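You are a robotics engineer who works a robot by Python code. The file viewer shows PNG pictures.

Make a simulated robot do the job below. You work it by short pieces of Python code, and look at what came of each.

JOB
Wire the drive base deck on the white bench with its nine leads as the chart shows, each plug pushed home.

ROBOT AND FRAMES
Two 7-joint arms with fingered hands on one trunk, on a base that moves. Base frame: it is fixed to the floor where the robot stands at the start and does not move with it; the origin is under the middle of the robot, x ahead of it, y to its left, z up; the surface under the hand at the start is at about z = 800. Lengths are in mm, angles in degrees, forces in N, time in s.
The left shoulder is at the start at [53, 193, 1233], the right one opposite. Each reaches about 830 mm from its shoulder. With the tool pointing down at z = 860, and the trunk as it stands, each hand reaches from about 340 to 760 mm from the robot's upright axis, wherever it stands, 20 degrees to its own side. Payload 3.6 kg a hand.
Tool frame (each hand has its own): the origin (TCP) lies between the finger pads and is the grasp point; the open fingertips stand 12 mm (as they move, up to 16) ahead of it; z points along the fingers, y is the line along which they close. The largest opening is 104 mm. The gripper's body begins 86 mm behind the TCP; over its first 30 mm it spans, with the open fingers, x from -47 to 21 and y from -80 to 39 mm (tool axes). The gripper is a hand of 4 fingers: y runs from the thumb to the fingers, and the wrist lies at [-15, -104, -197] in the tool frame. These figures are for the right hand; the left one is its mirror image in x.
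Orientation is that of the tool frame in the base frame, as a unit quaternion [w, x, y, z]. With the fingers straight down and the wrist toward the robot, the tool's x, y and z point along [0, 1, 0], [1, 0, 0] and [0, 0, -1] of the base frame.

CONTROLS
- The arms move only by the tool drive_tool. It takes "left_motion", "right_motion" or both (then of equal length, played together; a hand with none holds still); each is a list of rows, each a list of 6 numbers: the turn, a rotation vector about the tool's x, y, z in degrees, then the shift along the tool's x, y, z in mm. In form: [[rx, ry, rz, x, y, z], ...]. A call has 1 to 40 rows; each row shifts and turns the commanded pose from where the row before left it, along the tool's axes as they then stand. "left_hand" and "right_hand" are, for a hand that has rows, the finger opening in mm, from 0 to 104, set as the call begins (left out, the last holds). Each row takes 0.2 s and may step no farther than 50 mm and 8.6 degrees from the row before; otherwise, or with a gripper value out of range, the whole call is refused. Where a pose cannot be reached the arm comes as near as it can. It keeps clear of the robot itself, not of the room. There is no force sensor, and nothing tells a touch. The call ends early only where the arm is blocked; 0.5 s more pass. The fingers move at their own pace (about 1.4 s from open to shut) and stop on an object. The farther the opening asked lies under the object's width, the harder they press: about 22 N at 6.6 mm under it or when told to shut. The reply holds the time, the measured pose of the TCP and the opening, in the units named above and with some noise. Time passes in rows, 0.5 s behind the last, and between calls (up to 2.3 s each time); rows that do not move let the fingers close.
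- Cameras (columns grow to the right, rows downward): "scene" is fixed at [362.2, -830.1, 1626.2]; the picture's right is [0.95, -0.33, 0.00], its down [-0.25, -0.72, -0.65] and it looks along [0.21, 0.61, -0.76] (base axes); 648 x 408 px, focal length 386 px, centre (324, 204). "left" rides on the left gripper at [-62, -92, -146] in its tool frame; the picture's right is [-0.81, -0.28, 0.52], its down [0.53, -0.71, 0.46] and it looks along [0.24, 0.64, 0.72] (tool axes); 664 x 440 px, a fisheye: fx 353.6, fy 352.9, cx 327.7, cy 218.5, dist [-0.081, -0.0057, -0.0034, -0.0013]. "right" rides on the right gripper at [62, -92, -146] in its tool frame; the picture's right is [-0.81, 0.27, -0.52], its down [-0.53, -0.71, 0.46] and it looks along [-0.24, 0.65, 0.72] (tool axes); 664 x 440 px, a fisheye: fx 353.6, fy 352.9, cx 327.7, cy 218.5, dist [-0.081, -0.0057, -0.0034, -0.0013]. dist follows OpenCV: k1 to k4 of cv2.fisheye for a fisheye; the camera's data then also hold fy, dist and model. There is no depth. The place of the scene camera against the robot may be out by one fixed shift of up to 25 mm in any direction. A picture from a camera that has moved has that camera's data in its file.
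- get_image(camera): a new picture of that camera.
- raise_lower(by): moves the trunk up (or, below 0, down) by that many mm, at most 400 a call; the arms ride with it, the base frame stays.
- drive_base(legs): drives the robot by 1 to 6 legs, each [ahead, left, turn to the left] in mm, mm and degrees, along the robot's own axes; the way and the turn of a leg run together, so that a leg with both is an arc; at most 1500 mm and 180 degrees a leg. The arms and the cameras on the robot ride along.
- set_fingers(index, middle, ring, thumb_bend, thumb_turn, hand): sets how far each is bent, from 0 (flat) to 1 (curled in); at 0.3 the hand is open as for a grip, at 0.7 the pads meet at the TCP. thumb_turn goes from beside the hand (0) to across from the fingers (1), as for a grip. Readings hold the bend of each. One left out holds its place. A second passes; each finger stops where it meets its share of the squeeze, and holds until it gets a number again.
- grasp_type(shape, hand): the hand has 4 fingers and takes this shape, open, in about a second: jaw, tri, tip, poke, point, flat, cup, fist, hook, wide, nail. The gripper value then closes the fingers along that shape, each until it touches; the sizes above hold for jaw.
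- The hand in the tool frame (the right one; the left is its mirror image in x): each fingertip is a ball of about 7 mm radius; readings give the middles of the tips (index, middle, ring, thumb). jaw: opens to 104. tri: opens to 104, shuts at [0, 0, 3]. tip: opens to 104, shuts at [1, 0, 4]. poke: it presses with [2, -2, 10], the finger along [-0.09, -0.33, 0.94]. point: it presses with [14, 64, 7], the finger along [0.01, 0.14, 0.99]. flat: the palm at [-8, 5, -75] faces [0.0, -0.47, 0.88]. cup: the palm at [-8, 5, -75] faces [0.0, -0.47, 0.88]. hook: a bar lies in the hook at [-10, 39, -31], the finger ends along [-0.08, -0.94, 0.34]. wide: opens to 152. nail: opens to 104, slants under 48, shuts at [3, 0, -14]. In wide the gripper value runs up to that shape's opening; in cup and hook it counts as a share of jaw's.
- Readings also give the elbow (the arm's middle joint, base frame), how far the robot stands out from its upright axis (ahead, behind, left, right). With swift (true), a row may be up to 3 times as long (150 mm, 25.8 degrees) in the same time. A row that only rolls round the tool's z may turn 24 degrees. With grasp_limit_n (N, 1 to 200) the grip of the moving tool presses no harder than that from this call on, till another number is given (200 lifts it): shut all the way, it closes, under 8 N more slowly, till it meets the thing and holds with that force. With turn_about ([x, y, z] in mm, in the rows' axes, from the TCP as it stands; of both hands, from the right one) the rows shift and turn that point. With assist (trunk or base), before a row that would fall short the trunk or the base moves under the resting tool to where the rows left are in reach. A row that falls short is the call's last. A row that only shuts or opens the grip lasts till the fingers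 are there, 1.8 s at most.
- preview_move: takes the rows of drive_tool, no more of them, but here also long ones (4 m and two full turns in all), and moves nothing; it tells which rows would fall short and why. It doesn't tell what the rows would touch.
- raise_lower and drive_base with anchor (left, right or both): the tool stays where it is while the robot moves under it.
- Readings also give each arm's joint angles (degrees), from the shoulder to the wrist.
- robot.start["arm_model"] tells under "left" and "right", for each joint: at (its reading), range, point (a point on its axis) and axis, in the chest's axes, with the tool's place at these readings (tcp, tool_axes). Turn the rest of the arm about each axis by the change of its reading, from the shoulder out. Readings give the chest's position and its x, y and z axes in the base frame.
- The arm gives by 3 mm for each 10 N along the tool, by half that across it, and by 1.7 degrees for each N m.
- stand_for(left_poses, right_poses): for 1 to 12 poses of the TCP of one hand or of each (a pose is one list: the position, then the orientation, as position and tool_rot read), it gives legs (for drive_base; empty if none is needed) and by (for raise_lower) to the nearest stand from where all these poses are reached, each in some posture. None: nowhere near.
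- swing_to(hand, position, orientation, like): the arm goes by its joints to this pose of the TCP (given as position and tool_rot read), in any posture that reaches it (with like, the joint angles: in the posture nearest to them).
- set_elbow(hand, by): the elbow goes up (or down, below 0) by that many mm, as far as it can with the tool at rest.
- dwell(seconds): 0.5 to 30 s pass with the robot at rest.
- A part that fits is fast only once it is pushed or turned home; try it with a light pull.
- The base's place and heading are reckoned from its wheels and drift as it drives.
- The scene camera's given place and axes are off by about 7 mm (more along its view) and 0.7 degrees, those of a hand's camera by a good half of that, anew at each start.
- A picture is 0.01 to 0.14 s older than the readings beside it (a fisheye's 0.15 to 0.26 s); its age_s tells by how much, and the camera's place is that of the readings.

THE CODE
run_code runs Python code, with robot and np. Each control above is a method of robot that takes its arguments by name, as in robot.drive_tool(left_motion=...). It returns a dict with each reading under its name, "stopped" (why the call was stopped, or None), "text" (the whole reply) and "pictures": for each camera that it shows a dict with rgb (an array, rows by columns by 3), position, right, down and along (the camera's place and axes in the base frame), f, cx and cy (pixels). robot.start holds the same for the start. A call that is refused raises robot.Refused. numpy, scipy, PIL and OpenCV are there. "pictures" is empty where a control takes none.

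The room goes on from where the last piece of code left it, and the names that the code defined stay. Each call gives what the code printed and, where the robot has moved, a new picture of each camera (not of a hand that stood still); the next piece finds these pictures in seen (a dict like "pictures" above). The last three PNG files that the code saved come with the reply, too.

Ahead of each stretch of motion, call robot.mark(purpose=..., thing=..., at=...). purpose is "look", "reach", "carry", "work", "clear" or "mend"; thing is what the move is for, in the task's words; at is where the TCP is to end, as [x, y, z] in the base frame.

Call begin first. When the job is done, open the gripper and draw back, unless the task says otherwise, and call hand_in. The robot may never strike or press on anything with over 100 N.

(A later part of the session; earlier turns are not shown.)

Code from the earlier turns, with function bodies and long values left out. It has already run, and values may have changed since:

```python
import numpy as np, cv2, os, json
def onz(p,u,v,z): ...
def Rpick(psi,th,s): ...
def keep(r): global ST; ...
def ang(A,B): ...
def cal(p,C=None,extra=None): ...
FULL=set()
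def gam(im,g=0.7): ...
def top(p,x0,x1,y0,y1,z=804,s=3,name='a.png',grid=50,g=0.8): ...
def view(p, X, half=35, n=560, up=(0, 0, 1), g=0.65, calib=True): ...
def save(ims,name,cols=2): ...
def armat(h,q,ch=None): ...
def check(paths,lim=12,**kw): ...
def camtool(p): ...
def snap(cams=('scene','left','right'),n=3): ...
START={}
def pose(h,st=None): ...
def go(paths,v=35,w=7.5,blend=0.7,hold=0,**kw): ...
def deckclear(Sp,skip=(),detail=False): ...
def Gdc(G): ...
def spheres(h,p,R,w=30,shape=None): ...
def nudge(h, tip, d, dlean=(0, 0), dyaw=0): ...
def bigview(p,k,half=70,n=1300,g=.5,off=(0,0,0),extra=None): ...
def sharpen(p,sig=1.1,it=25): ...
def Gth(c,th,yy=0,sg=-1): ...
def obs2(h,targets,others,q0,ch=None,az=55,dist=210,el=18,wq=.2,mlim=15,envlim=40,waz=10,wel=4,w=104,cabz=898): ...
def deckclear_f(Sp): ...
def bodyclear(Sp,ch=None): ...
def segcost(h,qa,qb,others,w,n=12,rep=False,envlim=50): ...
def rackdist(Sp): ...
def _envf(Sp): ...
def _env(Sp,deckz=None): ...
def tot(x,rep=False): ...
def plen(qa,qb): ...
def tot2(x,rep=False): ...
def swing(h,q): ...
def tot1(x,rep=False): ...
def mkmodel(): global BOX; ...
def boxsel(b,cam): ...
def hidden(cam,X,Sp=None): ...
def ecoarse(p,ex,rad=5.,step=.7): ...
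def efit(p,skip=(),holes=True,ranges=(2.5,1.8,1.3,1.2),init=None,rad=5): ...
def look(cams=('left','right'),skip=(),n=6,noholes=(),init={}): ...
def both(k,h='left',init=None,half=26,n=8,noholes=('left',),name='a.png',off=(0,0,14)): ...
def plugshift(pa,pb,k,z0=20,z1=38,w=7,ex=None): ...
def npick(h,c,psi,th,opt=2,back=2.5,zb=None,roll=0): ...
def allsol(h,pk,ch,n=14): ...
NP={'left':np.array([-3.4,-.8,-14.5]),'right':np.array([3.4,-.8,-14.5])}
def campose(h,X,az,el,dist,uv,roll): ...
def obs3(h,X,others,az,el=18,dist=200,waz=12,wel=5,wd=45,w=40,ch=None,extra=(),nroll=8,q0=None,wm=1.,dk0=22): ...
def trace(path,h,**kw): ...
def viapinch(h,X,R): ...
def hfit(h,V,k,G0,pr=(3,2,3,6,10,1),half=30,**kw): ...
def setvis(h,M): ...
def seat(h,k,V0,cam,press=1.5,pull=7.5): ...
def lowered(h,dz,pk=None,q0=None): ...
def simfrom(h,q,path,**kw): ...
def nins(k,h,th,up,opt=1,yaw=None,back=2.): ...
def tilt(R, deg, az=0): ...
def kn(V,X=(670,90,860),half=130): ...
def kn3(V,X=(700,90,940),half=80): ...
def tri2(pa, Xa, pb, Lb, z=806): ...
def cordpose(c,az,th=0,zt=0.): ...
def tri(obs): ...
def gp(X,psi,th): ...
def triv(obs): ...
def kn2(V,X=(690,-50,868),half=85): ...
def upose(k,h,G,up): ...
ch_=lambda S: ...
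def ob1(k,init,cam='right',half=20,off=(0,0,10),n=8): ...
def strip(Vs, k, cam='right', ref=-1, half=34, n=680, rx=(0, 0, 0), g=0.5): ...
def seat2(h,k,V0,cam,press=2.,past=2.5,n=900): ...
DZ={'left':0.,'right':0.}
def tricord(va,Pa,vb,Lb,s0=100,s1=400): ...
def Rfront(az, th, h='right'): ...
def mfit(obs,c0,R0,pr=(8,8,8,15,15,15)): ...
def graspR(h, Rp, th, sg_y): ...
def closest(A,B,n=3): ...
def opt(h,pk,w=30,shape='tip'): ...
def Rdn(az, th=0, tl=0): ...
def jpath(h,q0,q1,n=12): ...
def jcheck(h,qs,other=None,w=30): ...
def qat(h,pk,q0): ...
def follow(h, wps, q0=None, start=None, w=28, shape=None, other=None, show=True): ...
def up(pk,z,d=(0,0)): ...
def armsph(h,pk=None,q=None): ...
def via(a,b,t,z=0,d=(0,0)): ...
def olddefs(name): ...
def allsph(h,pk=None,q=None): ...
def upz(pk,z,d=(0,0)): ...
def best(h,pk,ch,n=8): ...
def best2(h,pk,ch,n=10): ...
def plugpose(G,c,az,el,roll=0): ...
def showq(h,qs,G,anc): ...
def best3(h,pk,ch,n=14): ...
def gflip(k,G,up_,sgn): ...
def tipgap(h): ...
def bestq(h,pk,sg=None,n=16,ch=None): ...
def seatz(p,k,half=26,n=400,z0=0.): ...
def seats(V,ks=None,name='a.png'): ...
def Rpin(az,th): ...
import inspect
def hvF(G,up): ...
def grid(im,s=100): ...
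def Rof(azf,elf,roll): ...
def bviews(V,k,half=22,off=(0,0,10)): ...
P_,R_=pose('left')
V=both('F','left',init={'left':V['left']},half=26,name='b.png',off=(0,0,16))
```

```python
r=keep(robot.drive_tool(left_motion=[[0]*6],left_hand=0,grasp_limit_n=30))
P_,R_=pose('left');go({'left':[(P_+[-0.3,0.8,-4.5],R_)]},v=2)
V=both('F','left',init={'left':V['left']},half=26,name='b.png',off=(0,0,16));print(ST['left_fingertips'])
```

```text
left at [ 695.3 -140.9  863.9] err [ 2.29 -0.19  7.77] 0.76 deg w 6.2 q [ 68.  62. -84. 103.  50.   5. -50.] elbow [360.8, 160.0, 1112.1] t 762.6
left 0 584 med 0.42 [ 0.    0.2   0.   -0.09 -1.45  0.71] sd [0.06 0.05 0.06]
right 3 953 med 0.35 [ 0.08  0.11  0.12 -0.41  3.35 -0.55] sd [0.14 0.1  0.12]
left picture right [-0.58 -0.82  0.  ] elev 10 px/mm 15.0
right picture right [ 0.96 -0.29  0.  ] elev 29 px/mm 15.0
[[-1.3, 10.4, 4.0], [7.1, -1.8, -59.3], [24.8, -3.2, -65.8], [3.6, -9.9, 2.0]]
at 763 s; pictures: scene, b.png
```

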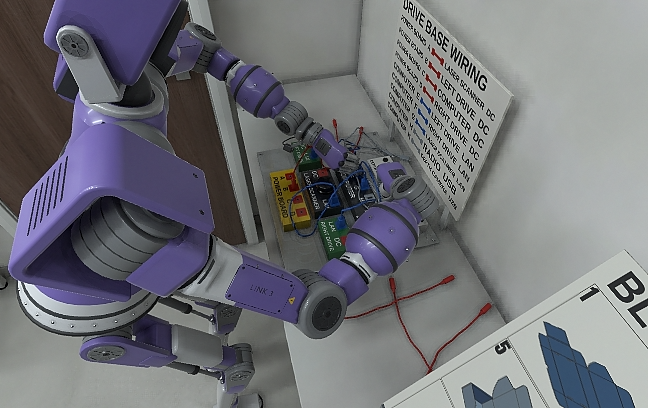

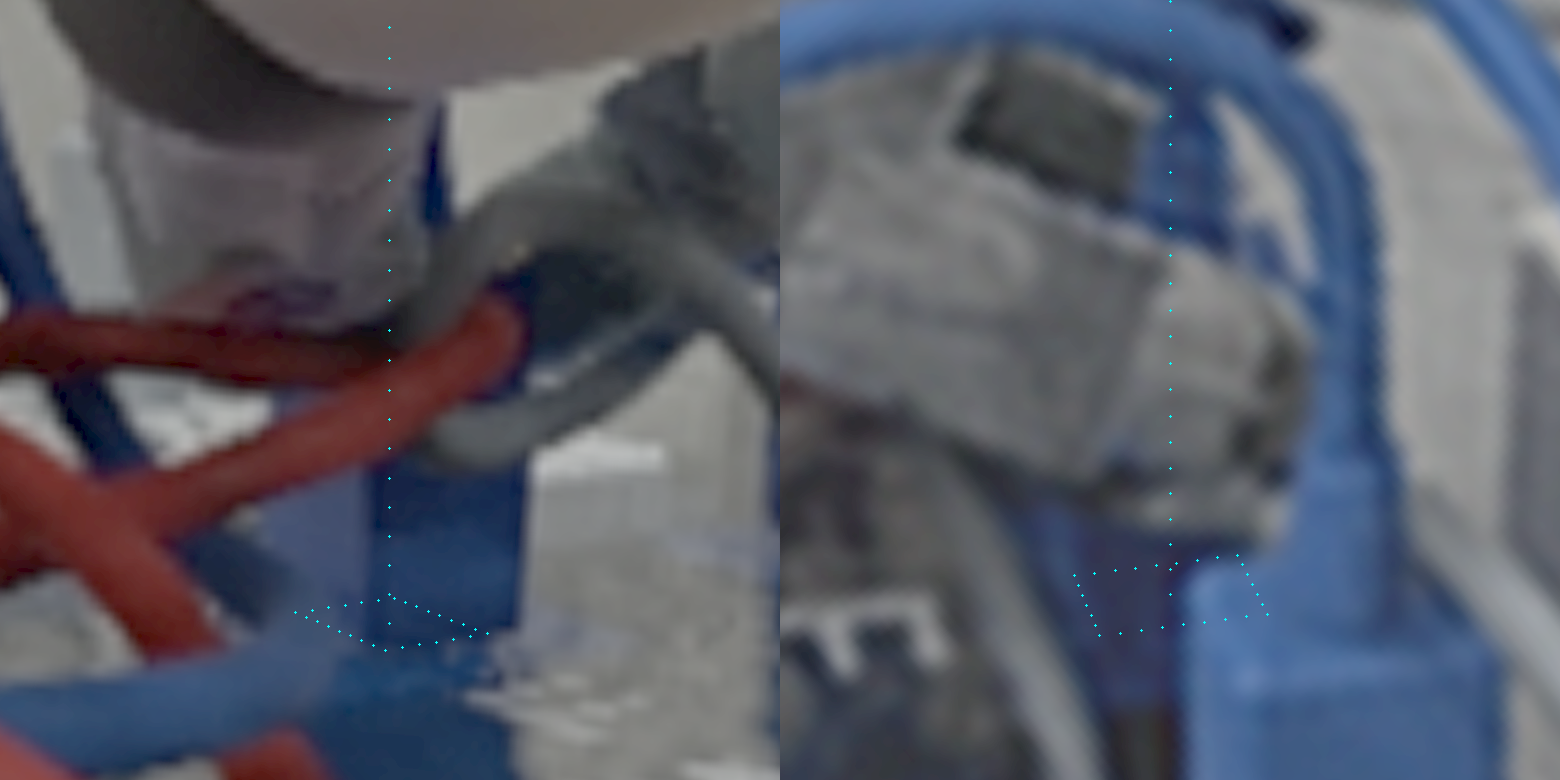

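```python
P_,R_=pose('left');print(DZ);zm=ST['left_position'][2]+DZ['left'];go({'left':[(np.r_[P_[:2],zm+3.5],R_)]},v=3.5,hold=1)
V=both('F','left',init={'left':V['left']},half=26,name='b.png',off=(0,0,16));print(ST['left_fingertips'])
```

```text
{'left': 0.0, 'right': 0.0}
left at [ 693.2 -139.4  865.6] err [ 0.19  1.31 -1.8 ] 0.59 deg w 4.9 q [ 69.  62. -84. 104.  50.   4. -49.] elbow [362.1, 158.6, 1114.1] t 764.2
left 0 605 med 0.43 [-0.11  0.14  0.1   0.16 -2.03  0.23] sd [0.06 0.05 0.07]
right 3 900 med 0.37 [0.09 0.07 0.1  0.03 4.07 0.11] sd [0.14 0.1  0.13]
left picture right [-0.58 -0.81  0.  ] elev 11 px/mm 15.0
right picture right [ 0.96 -0.29  0.  ] elev 29 px/mm 15.0
[[-1.8, 9.8, 3.8], [7.1, -1.8, -59.3], [24.8, -3.2, -65.8], [1.6, -11.3, 2.2]]
at 764 s; pictures: scene, b.png
```

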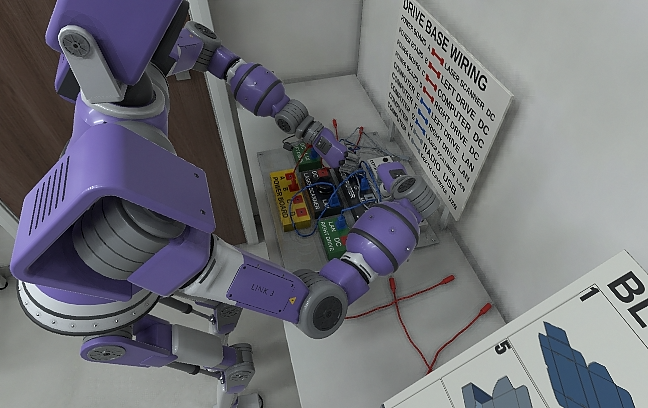

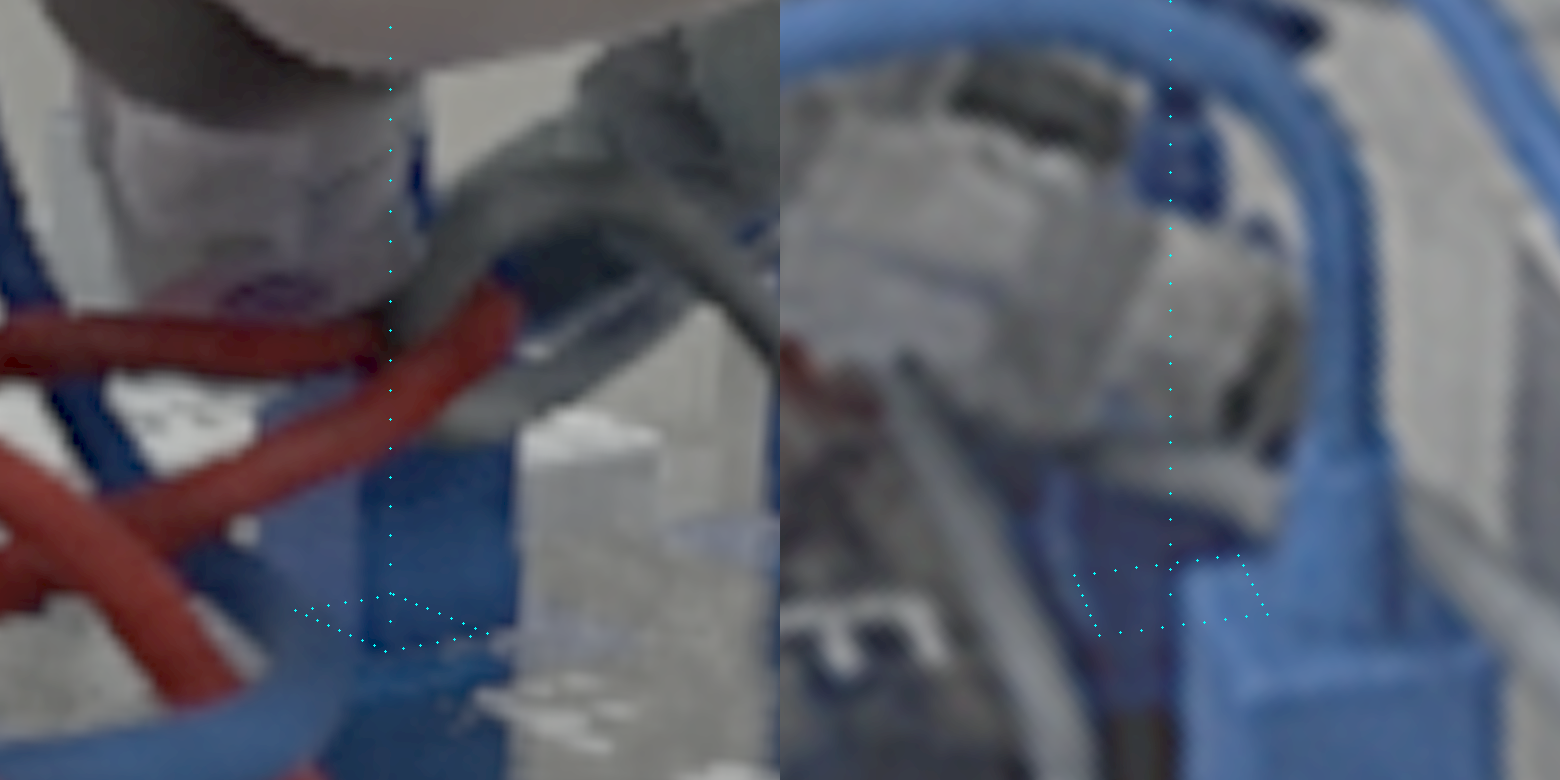

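```python
P_,R_=pose('left');go({'left':[(P_+[0,0,2.2],R_)]},v=2.5,hold=1)
V=both('F','left',init={'left':V['left']},half=26,name='b.png',off=(0,0,16));print(ST['left_fingertips'])
```

```text
left at [ 696.3 -140.9  869.8] err [ 3.29 -0.19  0.2 ] 0.47 deg w 2.3 q [ 69.  63. -83. 105.  50.   3. -49.] elbow [358.3, 161.6, 1115.0] t 766.1
left 0 625 med 0.41 [-0.02  0.31  0.1  -1.11 -1.8  -0.37] sd [0.07 0.06 0.07]
right 3 908 med 0.35 [0.08 0.09 0.09 0.39 4.16 0.05] sd [0.13 0.1  0.12]
left picture right [-0.58 -0.81  0.  ] elev 12 px/mm 15.0
right picture right [ 0.96 -0.29  0.  ] elev 29 px/mm 15.0
[[-1.5, 9.3, 5.0], [7.1, -1.8, -59.3], [24.8, -3.2, -65.8], [-1.4, -13.2, 2.6]]
at 766 s; pictures: scene, left, b.png
```

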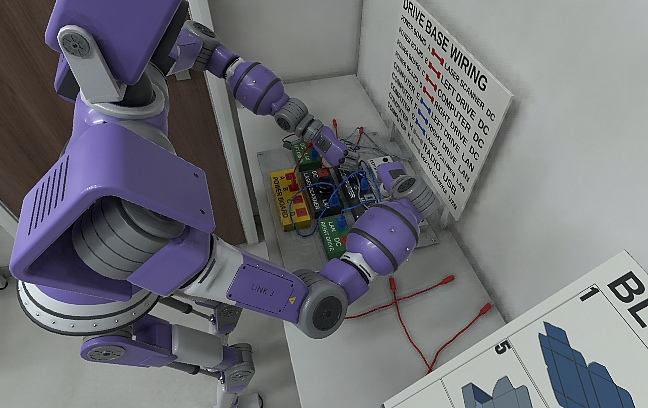

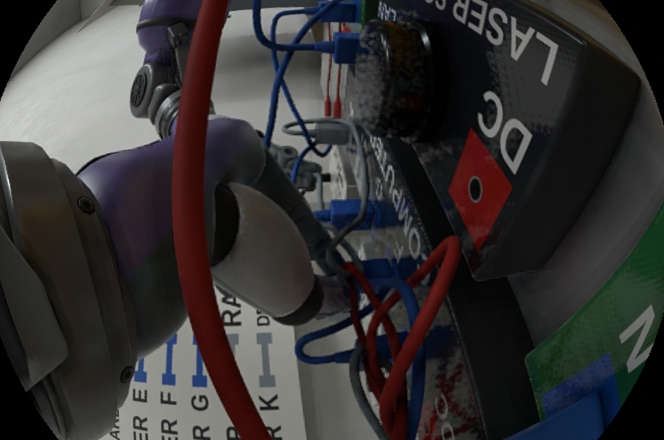

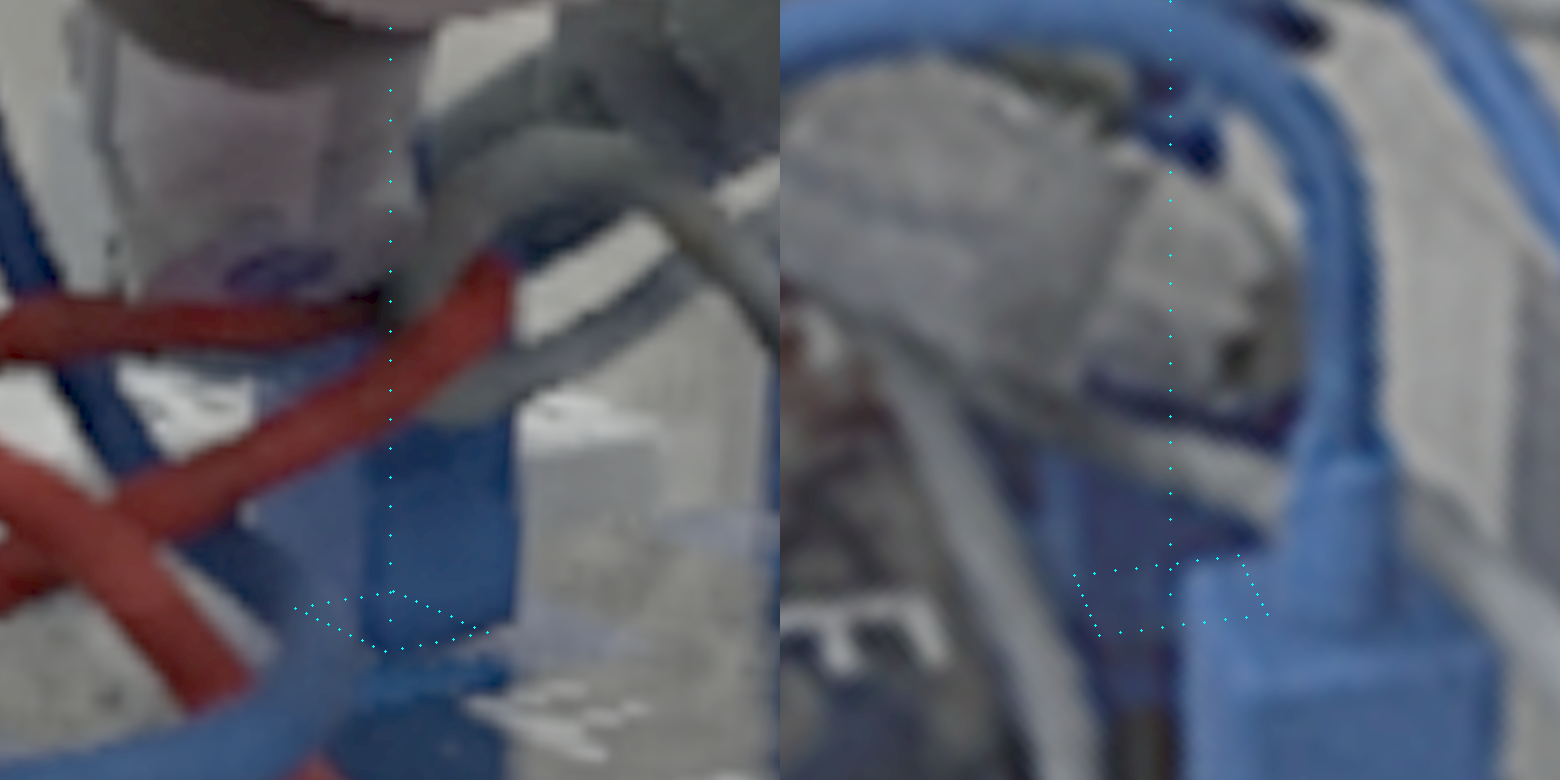

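```python
FULL.add('F');mkmodel()
PL,RL=pose('left');PR,RR=pose('right')
robot.mark(purpose='clear',thing='blue plug in port F and grey cord',at=(PL+[-40,0,75]).round().tolist())
r=keep(robot.drive_tool(left_motion=[[0]*6],left_hand=22,grasp_limit_n=200))
go({'left':[(PL+[-12,0,22],RL),(PL+[-40,0,75],RL)],'right':[(PR+[4,14,-2],RR),(PR+[8,26,-6],RR)]},v=14)
r=keep(robot.drive_tool(right_motion=[[0]*6],right_hand=26))
PR,RR=pose('right');go({'right':[(PR+[0,-5,25],RR),(PR+[0,-40,70],RR)]},v=22)
V=look(n=5,noholes=('left',));seats(V,name='b.png')
save([cv2.resize(gam(V[c]['rgb'],.7),None,fx=1.5,fy=1.5,interpolation=cv2.INTER_CUBIC) for c in ('left','right')],'a.png')
```

```text
left at [ 653.1 -139.   943. ] err [ 0.09  1.71 -1.6 ] 0.49 deg w 25.8 q [ 55.  72. -62. 123.  52.  -8. -49.] elbow [314.0, 185.5, 1134.4] t 770.1
right at [ 721.4 -223.9  869.3] err [-1.34 -3.91  1.16] 0.17 deg w 0.0 q [ 61.   8. -35.  71.  70. -64. -57.] elbow [444.1, -512.8, 1003.1] t 770.1
right at [ 720.3 -263.7  939.6] err [-2.44 -3.71  1.46] 0.17 deg w 26.5 q [ 64.  14. -32.  82.  73. -72. -49.] elbow [450.7, -547.3, 1016.8] t 773.0
left 0 920 med 0.38 [ 0.3  -0.15  0.21 -1.16 -2.4   0.74] sd [0.12 0.12 0.15]
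right 5 965 med 0.31 [-0.03 -0.12 -0.   -1.02  4.36 -1.54] sd [0.22 0.15 0.17]
DEP left [-0.08 -0.16  1.24] dist 341 el 21
E left [0.03 0.24 1.03] dist 240 el 31
F left [-0.13 -0.26  0.71] dist 253 el 29
G left [-0.56 -0.64  1.53] dist 272 el 27
K left [-0.43 -0.32  0.73] dist 325 el 22
LSLAN left [-0.26 -0.16  0.41] dist 236 el 32
RDLAN left [0.18 0.07 0.92] dist 293 el 25
B right [ 0.14  0.05 -0.26] dist 350 el 36
E right [ 0.23 -0.06  0.94] dist 361 el 35
F right [-0.34  0.08  0.19] dist 327 el 39
G right [-0.63  0.14  1.5 ] dist 295 el 45
K right [-0.16  0.05 -0.2 ] dist 243 el 59
LDDC right [0.27 0.02 1.19] dist 456 el 27
LDLAN right [-0.9  -0.08  0.41] dist 415 el 30
LSLAN right [-0.26 -0.14 -0.14] dist 272 el 50
RDLAN right [0.22 0.1  0.23] dist 234 el 63
at 773 s; pictures: scene, right, left, b.png, a.png
```

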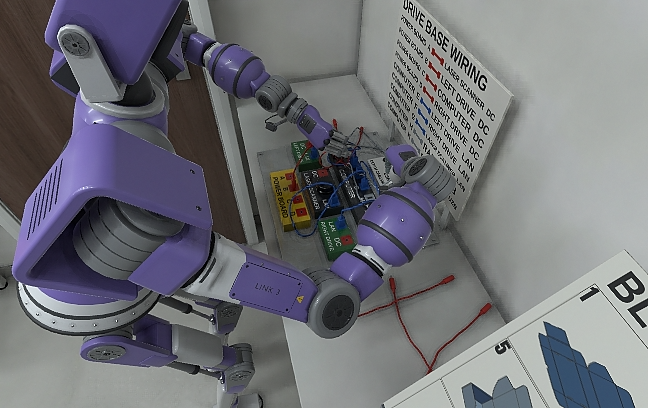

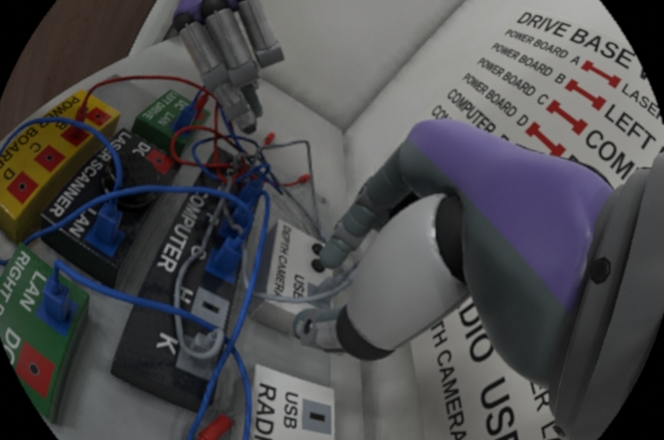

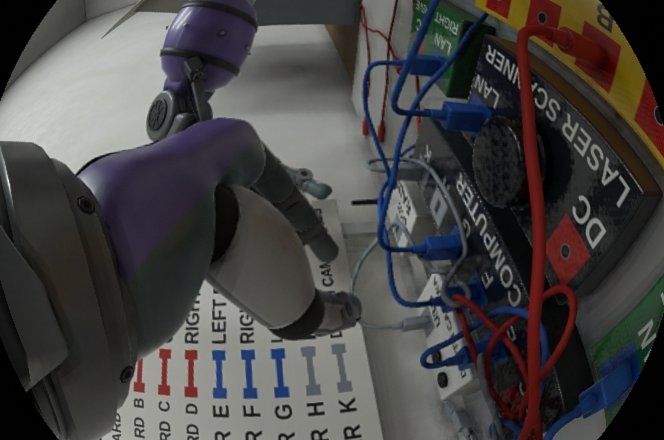

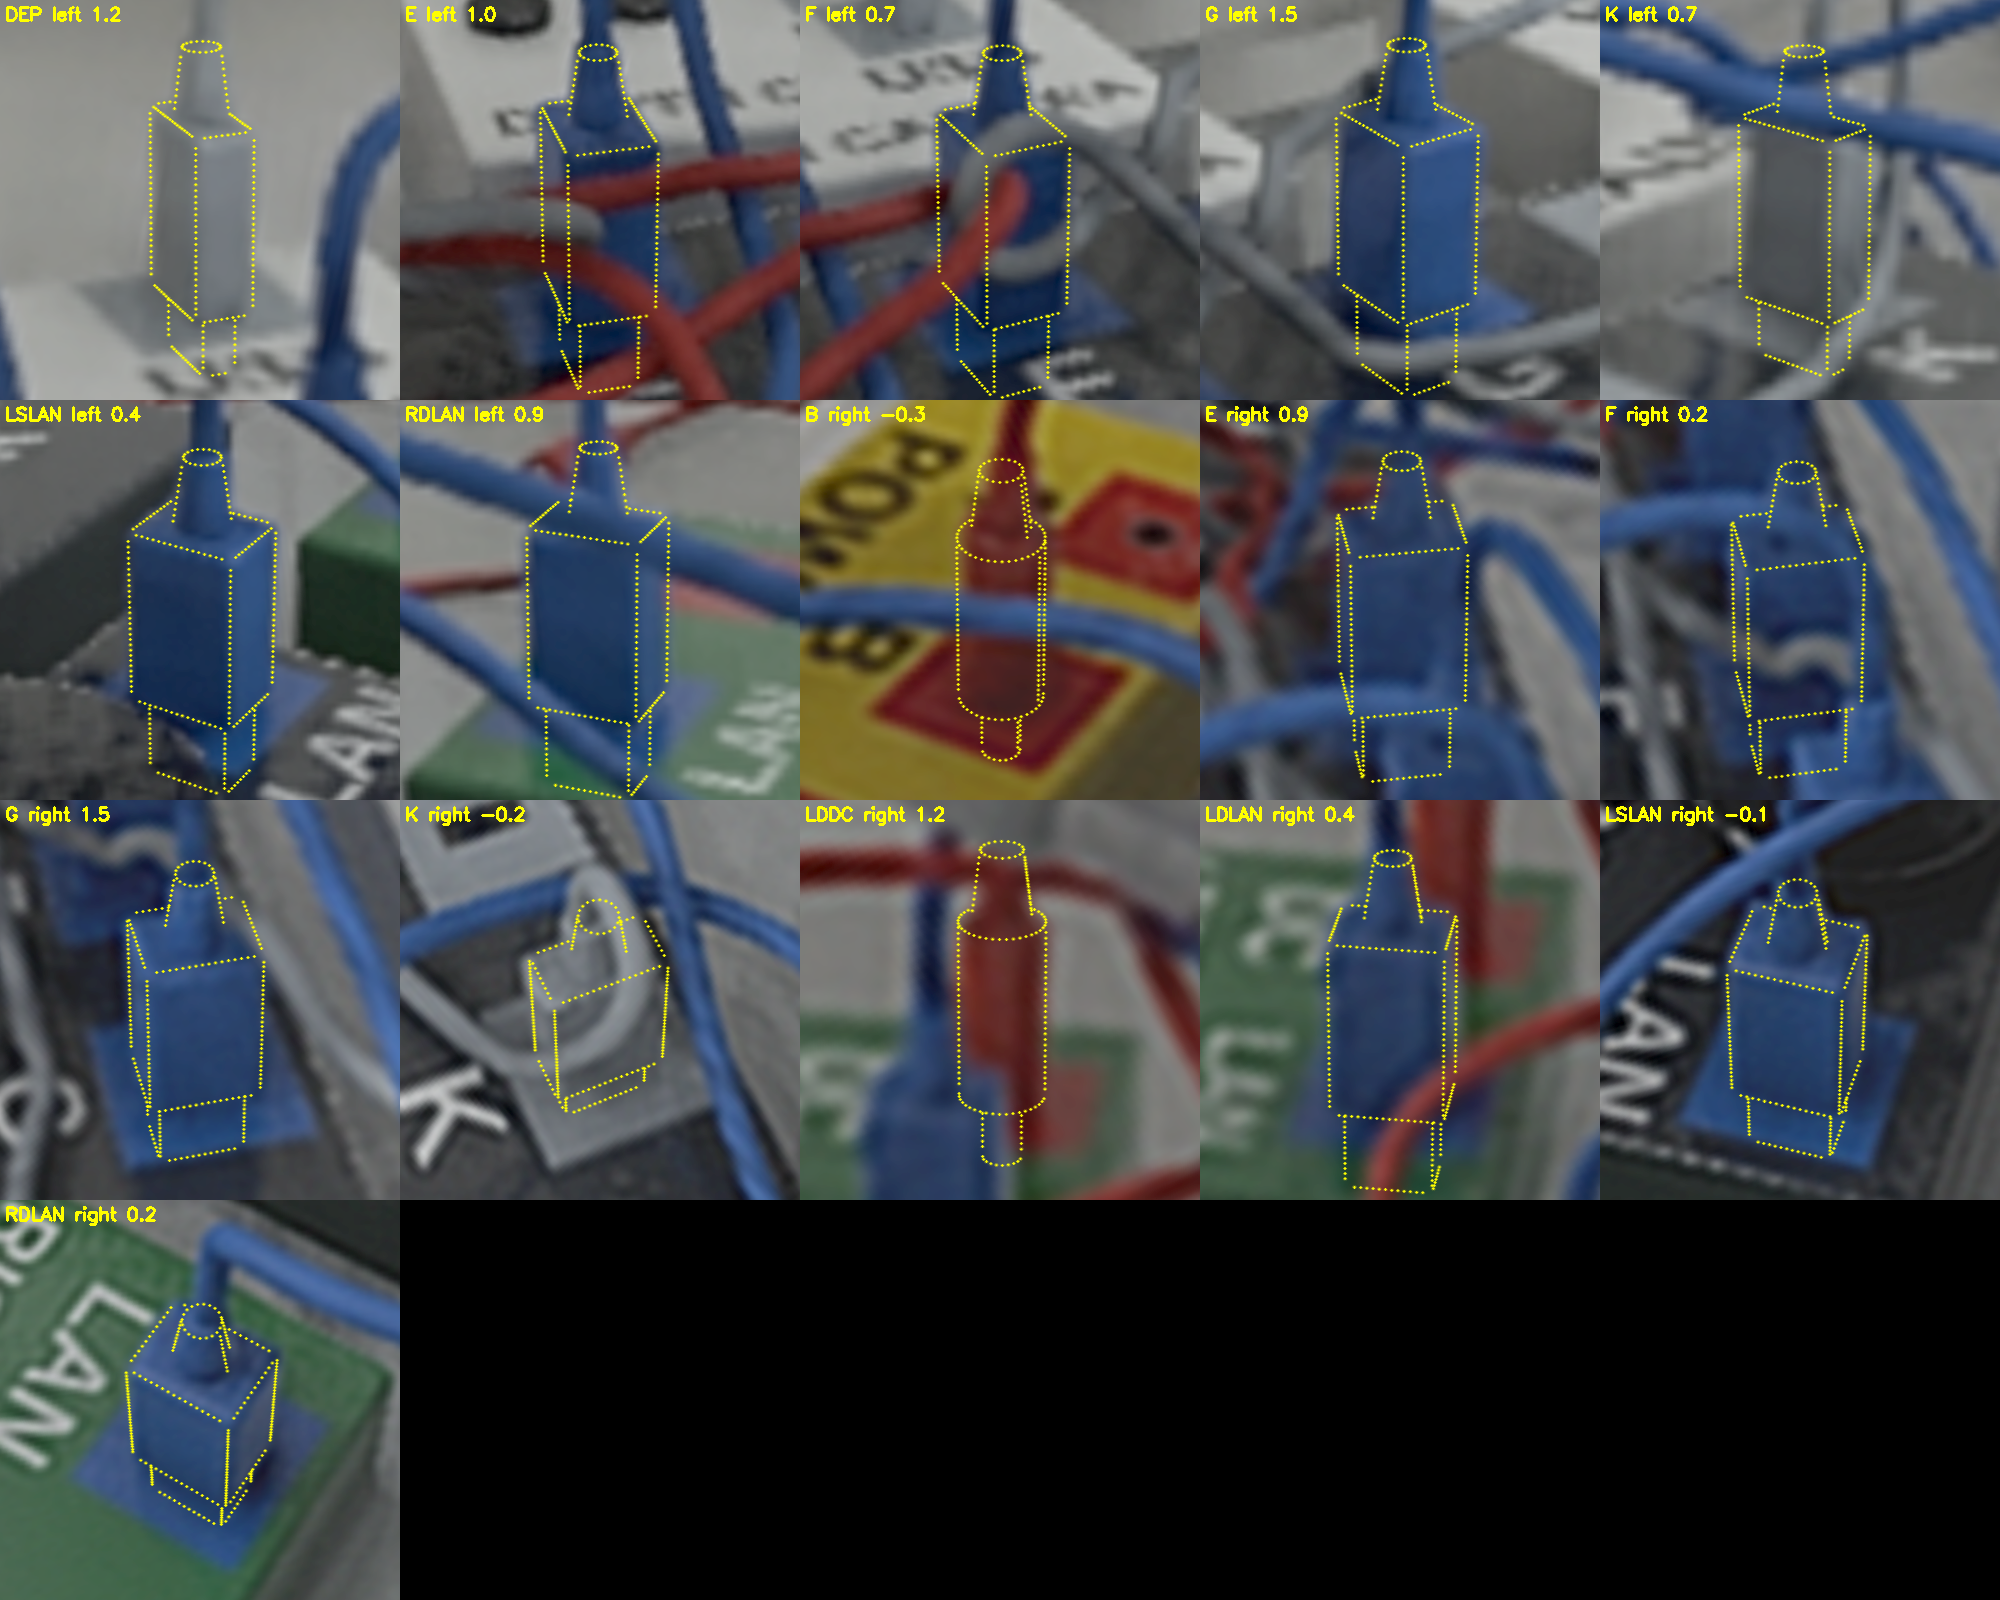

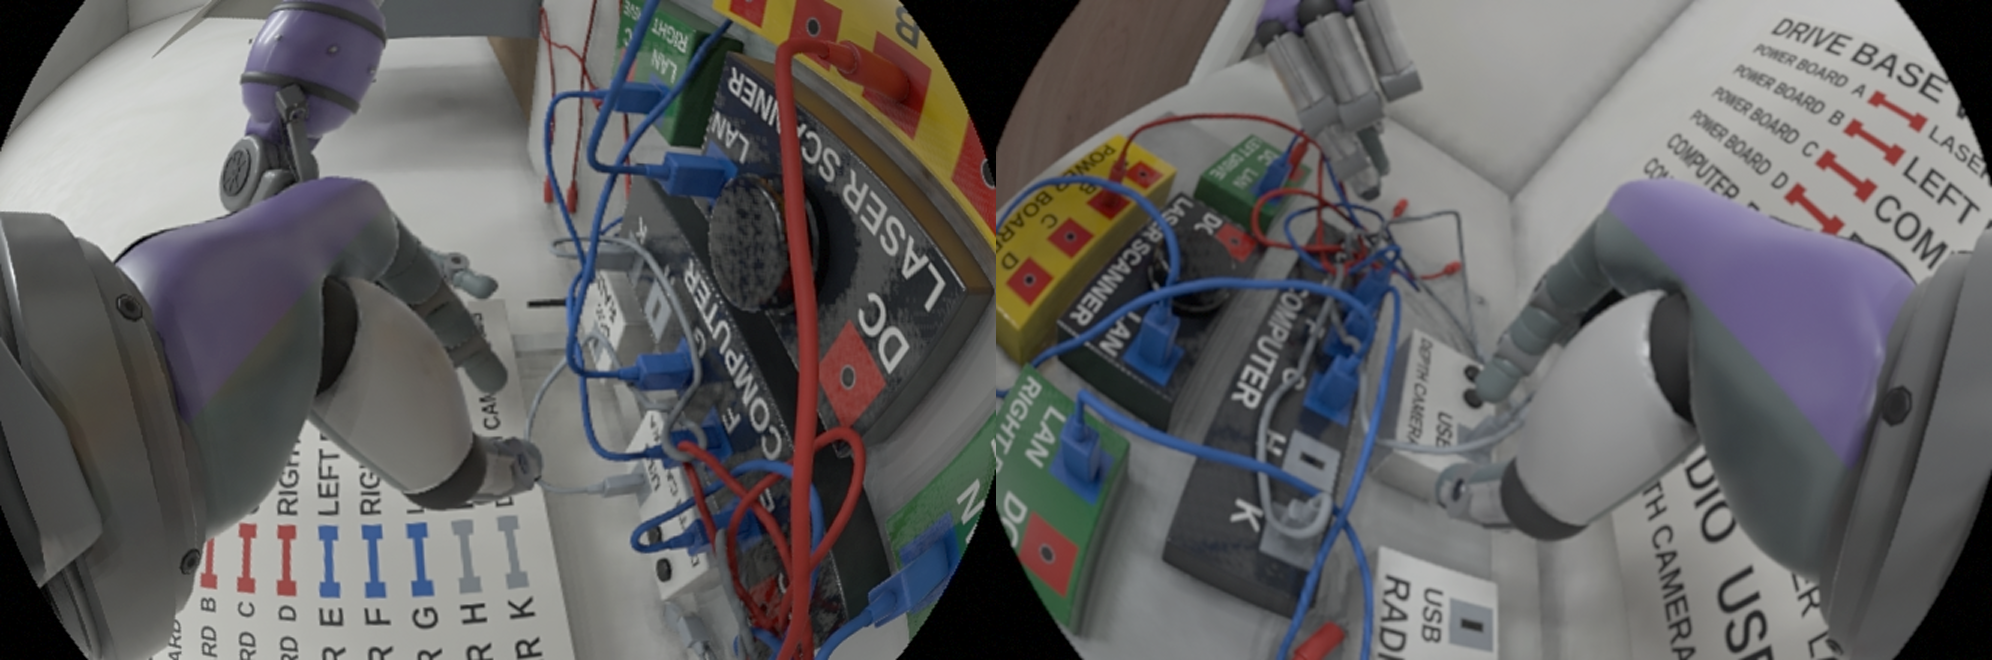

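```python
p=V['right'];print(p['position'].round())
v=view(p,[715,-335,820],60,800,g=.6);save([grid(v['rgb'])],'a.png',1)
for z in (814,825,835): print(z,onz(cal(p),215,428,z).round())
top(snap(('scene',),3)['scene'],380,900,-740,-200,z=806,s=2.2,name='b.png')
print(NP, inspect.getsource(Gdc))
```

```text
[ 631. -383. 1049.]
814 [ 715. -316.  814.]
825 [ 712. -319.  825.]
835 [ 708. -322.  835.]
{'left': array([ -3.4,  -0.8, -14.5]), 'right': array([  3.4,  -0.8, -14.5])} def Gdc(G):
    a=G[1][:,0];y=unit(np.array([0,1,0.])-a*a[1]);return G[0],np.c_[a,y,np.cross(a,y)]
at 773 s; pictures: a.png, b.png
```

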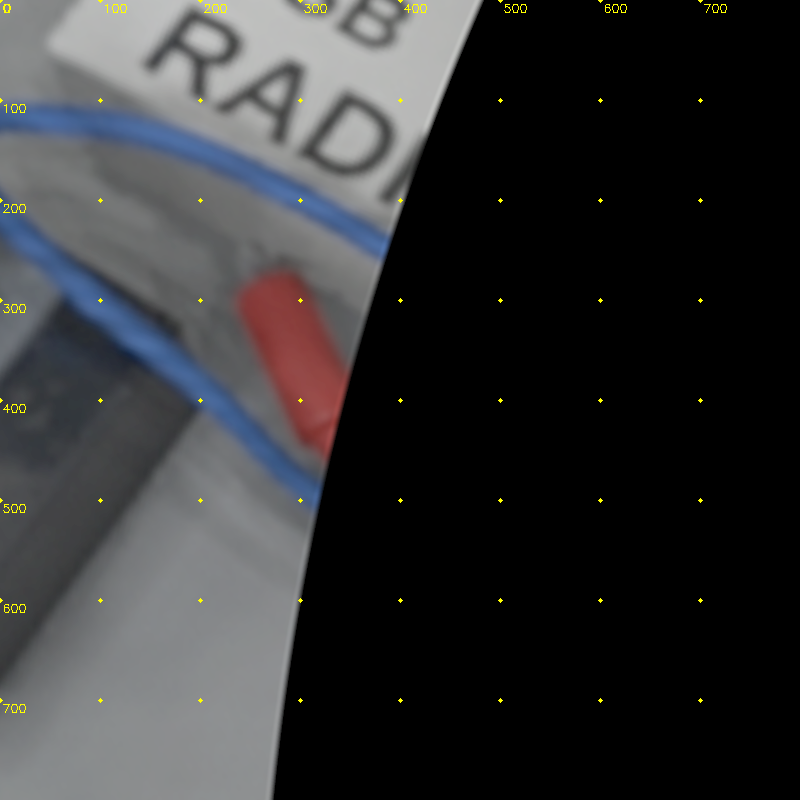

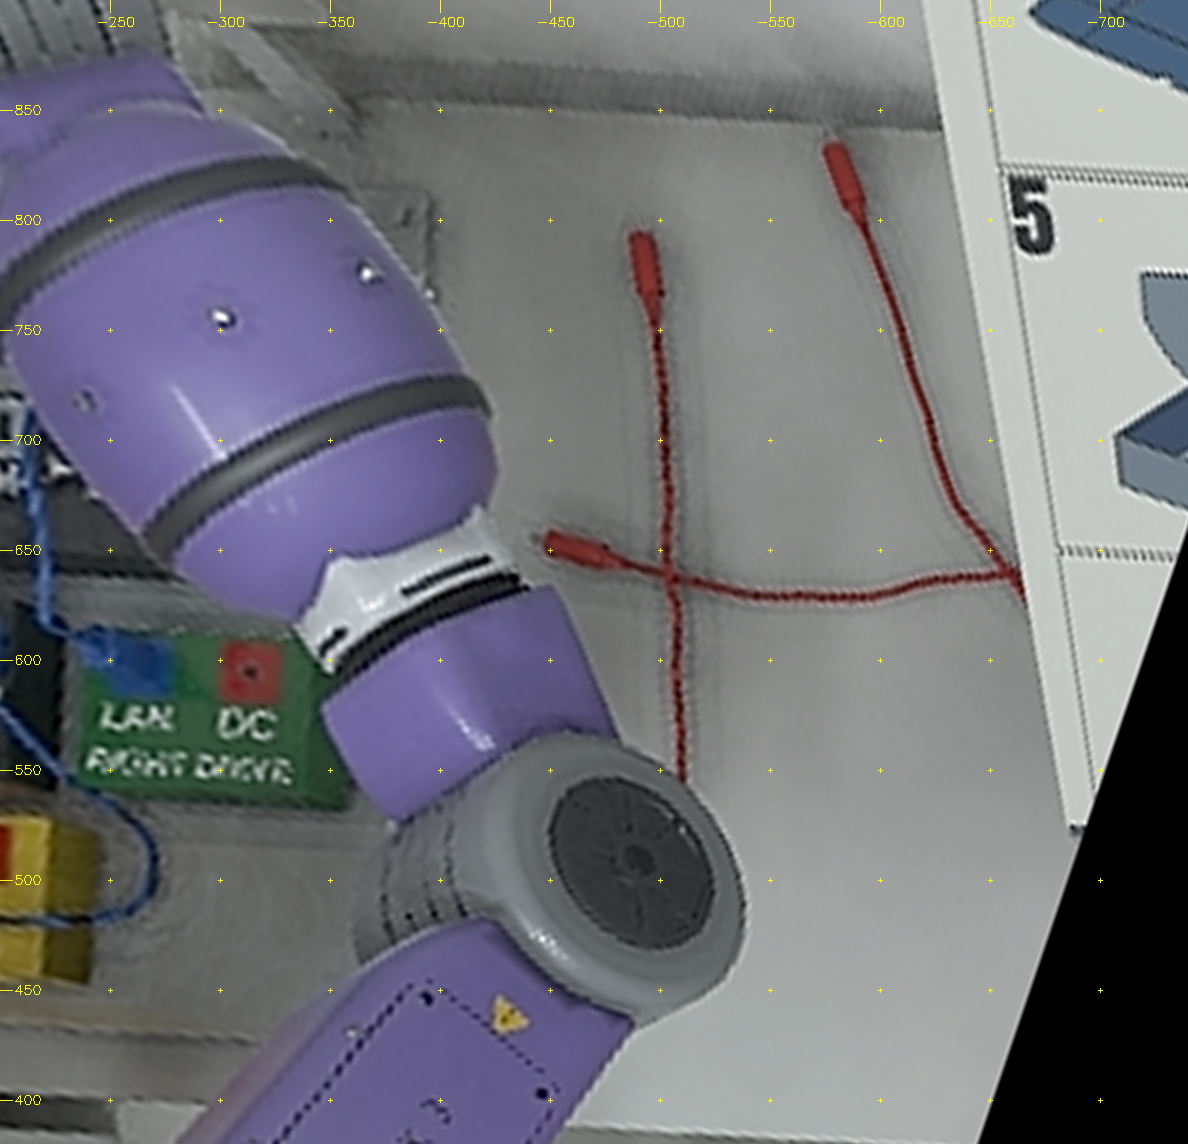

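```python
X=np.array([695,-347,830.]);SL=np.r_[spheres('left',*pose('left'),25),armat('left',np.array(ST['left_joint angles'],float))]
for opt in (1,2):
  for ps in (45,60):
    for th in (10,30):
        R=Rpick(ps,th,1 if opt==1 else -1);pk=(X-R@[0,0,3.5],R);print(opt,ps,th,'y',R[:,1].round(2),'z',R[:,2].round(2),'turn %.0f'%ang(R,pose('right')[1]),end=' ')
        follow('right',[upz(pk,45),pk,upz(pk,15,(-25,-45)),upz(pk,-20,(0,-100))],w=20,other=SL)
```

```text
1 45 10 y [-0.71  0.71  0.  ] z [ 0.12  0.12 -0.98] turn 57 n 15 err 0.1 margin 18 {'chart': 32, 'poster': 50, 'bench': -1, 'deck': 10} body 189 other 87 q [  72   22  -44   50   81  -97 -123] elbow [ 473. -586. 1056.]
1 45 30 y [-0.71  0.71  0.  ] z [ 0.35  0.35 -0.87] turn 60 n 15 err 0.1 margin 27 {'poster': 13, 'bench': -1, 'deck': 10} body 189 other 87 q [  60   29  -34   64   88  -88 -134] elbow [ 423. -627. 1024.]
1 60 10 y [-0.87  0.5   0.  ] z [ 0.09  0.15 -0.98] turn 71 n 17 err 0.2 margin 11 {'back': 41, 'chart': 7, 'bench': -1, 'deck': 6} body 189 other 87 q [  78   17  -49   38   79 -103 -140] elbow [ 496. -556. 1076.]
1 60 30 y [-0.87  0.5   0.  ] z [ 0.25  0.43 -0.87] turn 73 n 17 err 0.1 margin 17 {'poster': 32, 'bench': -1, 'deck': 6} body 189 other 87 q [  69   24  -39   49   87  -98 -151] elbow [ 458. -601. 1045.]
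2 45 10 y [ 0.71 -0.71 -0.  ] z [ 0.12  0.12 -0.98] turn 124 n 24 err 0.1 margin 12 {'bench': -1, 'deck': 10} body 42 other 63 q [ 33   0 -15 101 -24 -84  60] elbow [ 317. -482.  928.]
2 45 30 y [ 0.71 -0.71 -0.  ] z [ 0.35  0.35 -0.87] turn 123 n 24 err 0.1 margin 3 {'bench': -1, 'deck': 9} body -31 other 87 q [ 21  -8   0 108 -15 -61  54] elbow [ 257. -445.  920.]
2 60 10 y [ 0.87 -0.5  -0.  ] z [ 0.09  0.15 -0.98] turn 109 n 22 err 0.1 margin 20 {'bench': -1, 'deck': 6} body 64 other 69 q [ 32   8 -17 104 -10 -79  50] elbow [ 314. -523.  929.]
2 60 30 y [ 0.87 -0.5  -0.  ] z [ 0.25  0.43 -0.87] turn 109 n 22 err 0.1 margin 16 {'bench': -1, 'deck': 5} body 14 other 87 q [ 23   5  -3 107   4 -61  45] elbow [ 265. -511.  919.]
at 773 s; pictures: none, as the robot has not moved
```

```python
R=Rpick(58,10,-1);pk=(X-R@[0,0,3.5],R);Ph=upz(pk,62)
robot.mark(purpose='reach',thing='red lead R1 (cord behind its wedged plug)',at=pk[0].round().tolist())
P={'right':[via(pose('right'),Ph,.5,22),Ph]}
if check(P): go(P,v=30,w=8.4,right_hand=20)
V=look(('right',),n=5);Vs=snap(('scene',),4)
vb=view(cal(V['right'],extra=V['right']['pnp']),[700,-340,825],70,900,calib=False,g=.6)
va=view(Vs['scene'],[700,-340,825],110,900,g=.7)
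save([grid(vb['rgb']),grid(va['rgb'])],'a.png')
```

```text
right max err 0.1 q end [ 42.  -2. -28. 106. -20. -98.  56.] elbow [ 363. -464.  946.] wrist [ 580. -334. 1087.]
  clear {'left': 636, 'door': 609, 'back': 118, 'chart': 77, 'poster': 69, 'bench': 74, 'deck': 38} q6 max 98 worst elbow y -664
rows 17 between arms 82
right at [ 692.5 -350.9  897.7] err [-2.18 -3.38  2.25] 0.61 deg w 18.9 q [  51.   11.  -41.  108.   -6. -101.   72.] elbow [398.2, -533.4, 967.5] t 776.7
right 2 516 med 0.31 [ 0.12 -0.17  0.23 -0.57 -0.21 -1.93] sd [0.32 0.36 0.23]
at 777 s; pictures: scene, right, a.png
```

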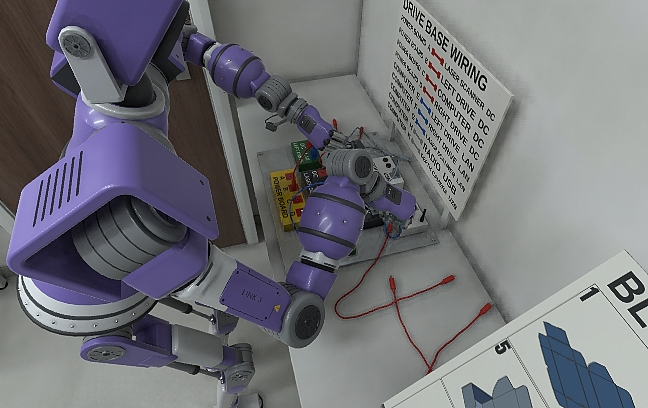

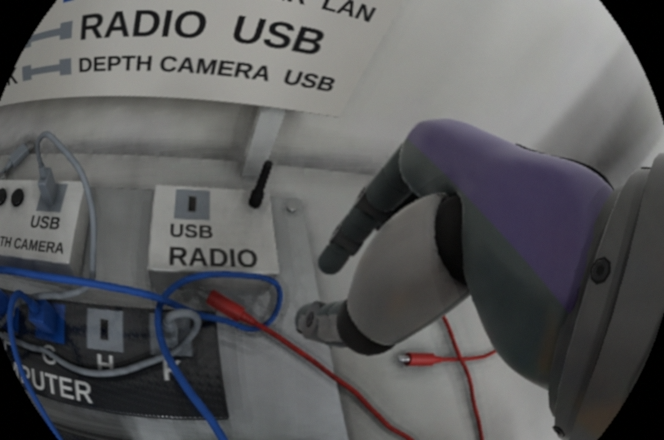

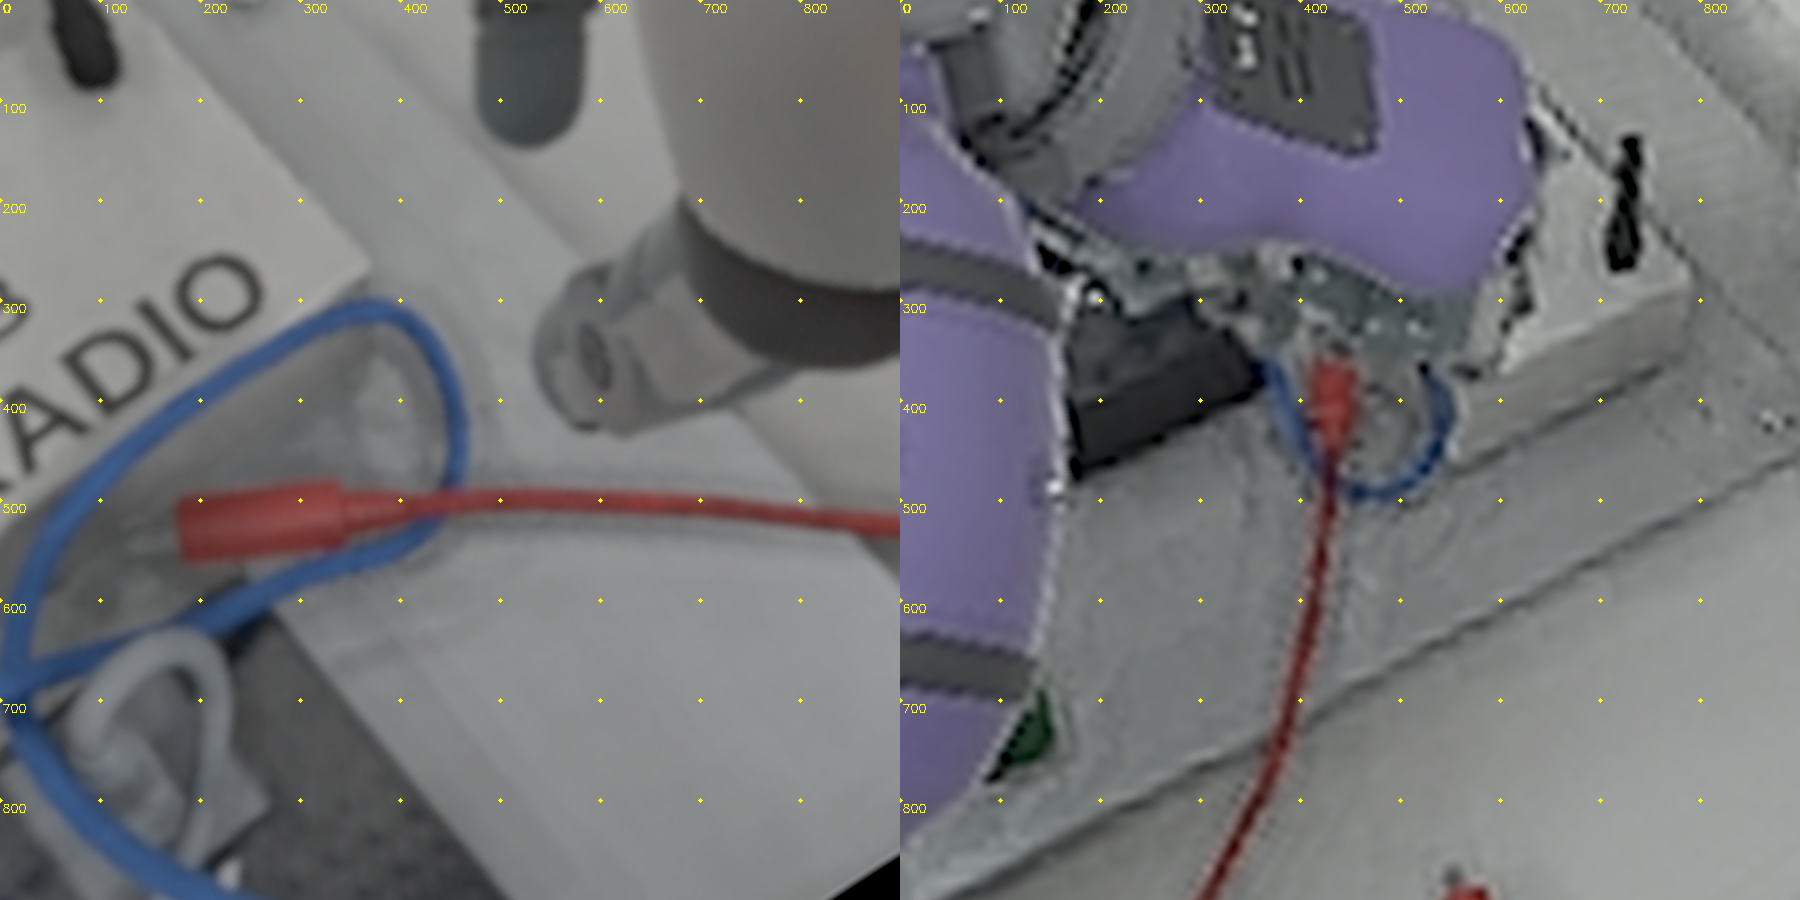

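```python
T=tricord(vb,[(260,522),(340,512),(400,505),(450,500),(520,497),(600,500),(700,507),(800,515)],va,[(432,340),(432,400),(431,450),(428,510),(420,570),(408,640),(392,710),(370,770),(340,840)],150,350);print(T)
```

```text
[[ 714.5 -312.2  814.9    0.2]
 [ 707.  -322.6  815.2    0.3]
 [ 701.2 -330.3  815.6    0.4]
 [ 696.4 -336.7  815.8    0.3]
 [ 689.4 -345.6  814.5    0.2]
 [ 680.6 -355.3  812.7    0.3]
 [ 669.1 -367.2  810.3    0.4]
 [ 657.2 -378.8  808.6    0.2]]
at 777 s; pictures: none, as the robot has not moved
```

```python
pc=cal(V['right'],extra=V['right']['pnp']);Pv,Rv=camtool(pc);print(Pv,pose('right')[0],ST['right_position'])
START['right']=(Pv,pose('right')[1])
R=Rpick(52,10,-1);X=np.array([685.5,-350,815.6]);pk=(X-R@[0,0,3.5],R)
for c_ in ((668,-355),(672,-358)):
    pn=npick('right',(*c_,0),55,10,opt=2,back=2,zb=808+6.5);S_=spheres('right',*pn,21,'nail');print(c_,[round(deckclear(s[None])) for s in S_[:10]])
go({'right':[upz(pk,20),upz(pk,3)]},v=14)
Vy=look(('right',),n=4);pc=cal(Vy['right'],extra=Vy['right']['pnp']);print(camtool(pc)[0],upz(pk,3)[0])
save([view(Vy['right'],X,35,700,g=.6)],'a.png',1)
```

```text
[ 695.09 -355.44  890.09] [ 694.68 -347.52  895.45] [692.5, -350.9, 897.7]
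(668, -355) [41, 36, 30, 11, 30, 31, 47, 63, 56, 44]
(672, -358) [44, 34, 34, 15, 30, 31, 45, 62, 61, 42]
right at [ 682.7 -346.6  827.9] err [-2.43  3.88  5.85] 0.20 deg w 18.9 q [ 45.   9. -43. 100. -13. -94.  81.] elbow [369.6, -514.6, 947.6] t 778.5
right 2 556 med 0.31 [-0.05 -0.09  0.02 -0.27  0.13  0.02] sd [0.13 0.18 0.11]
[ 684.88 -351.09  822.11] [ 685.13 -350.48  822.05]
at 778 s; pictures: scene, right, a.png
```

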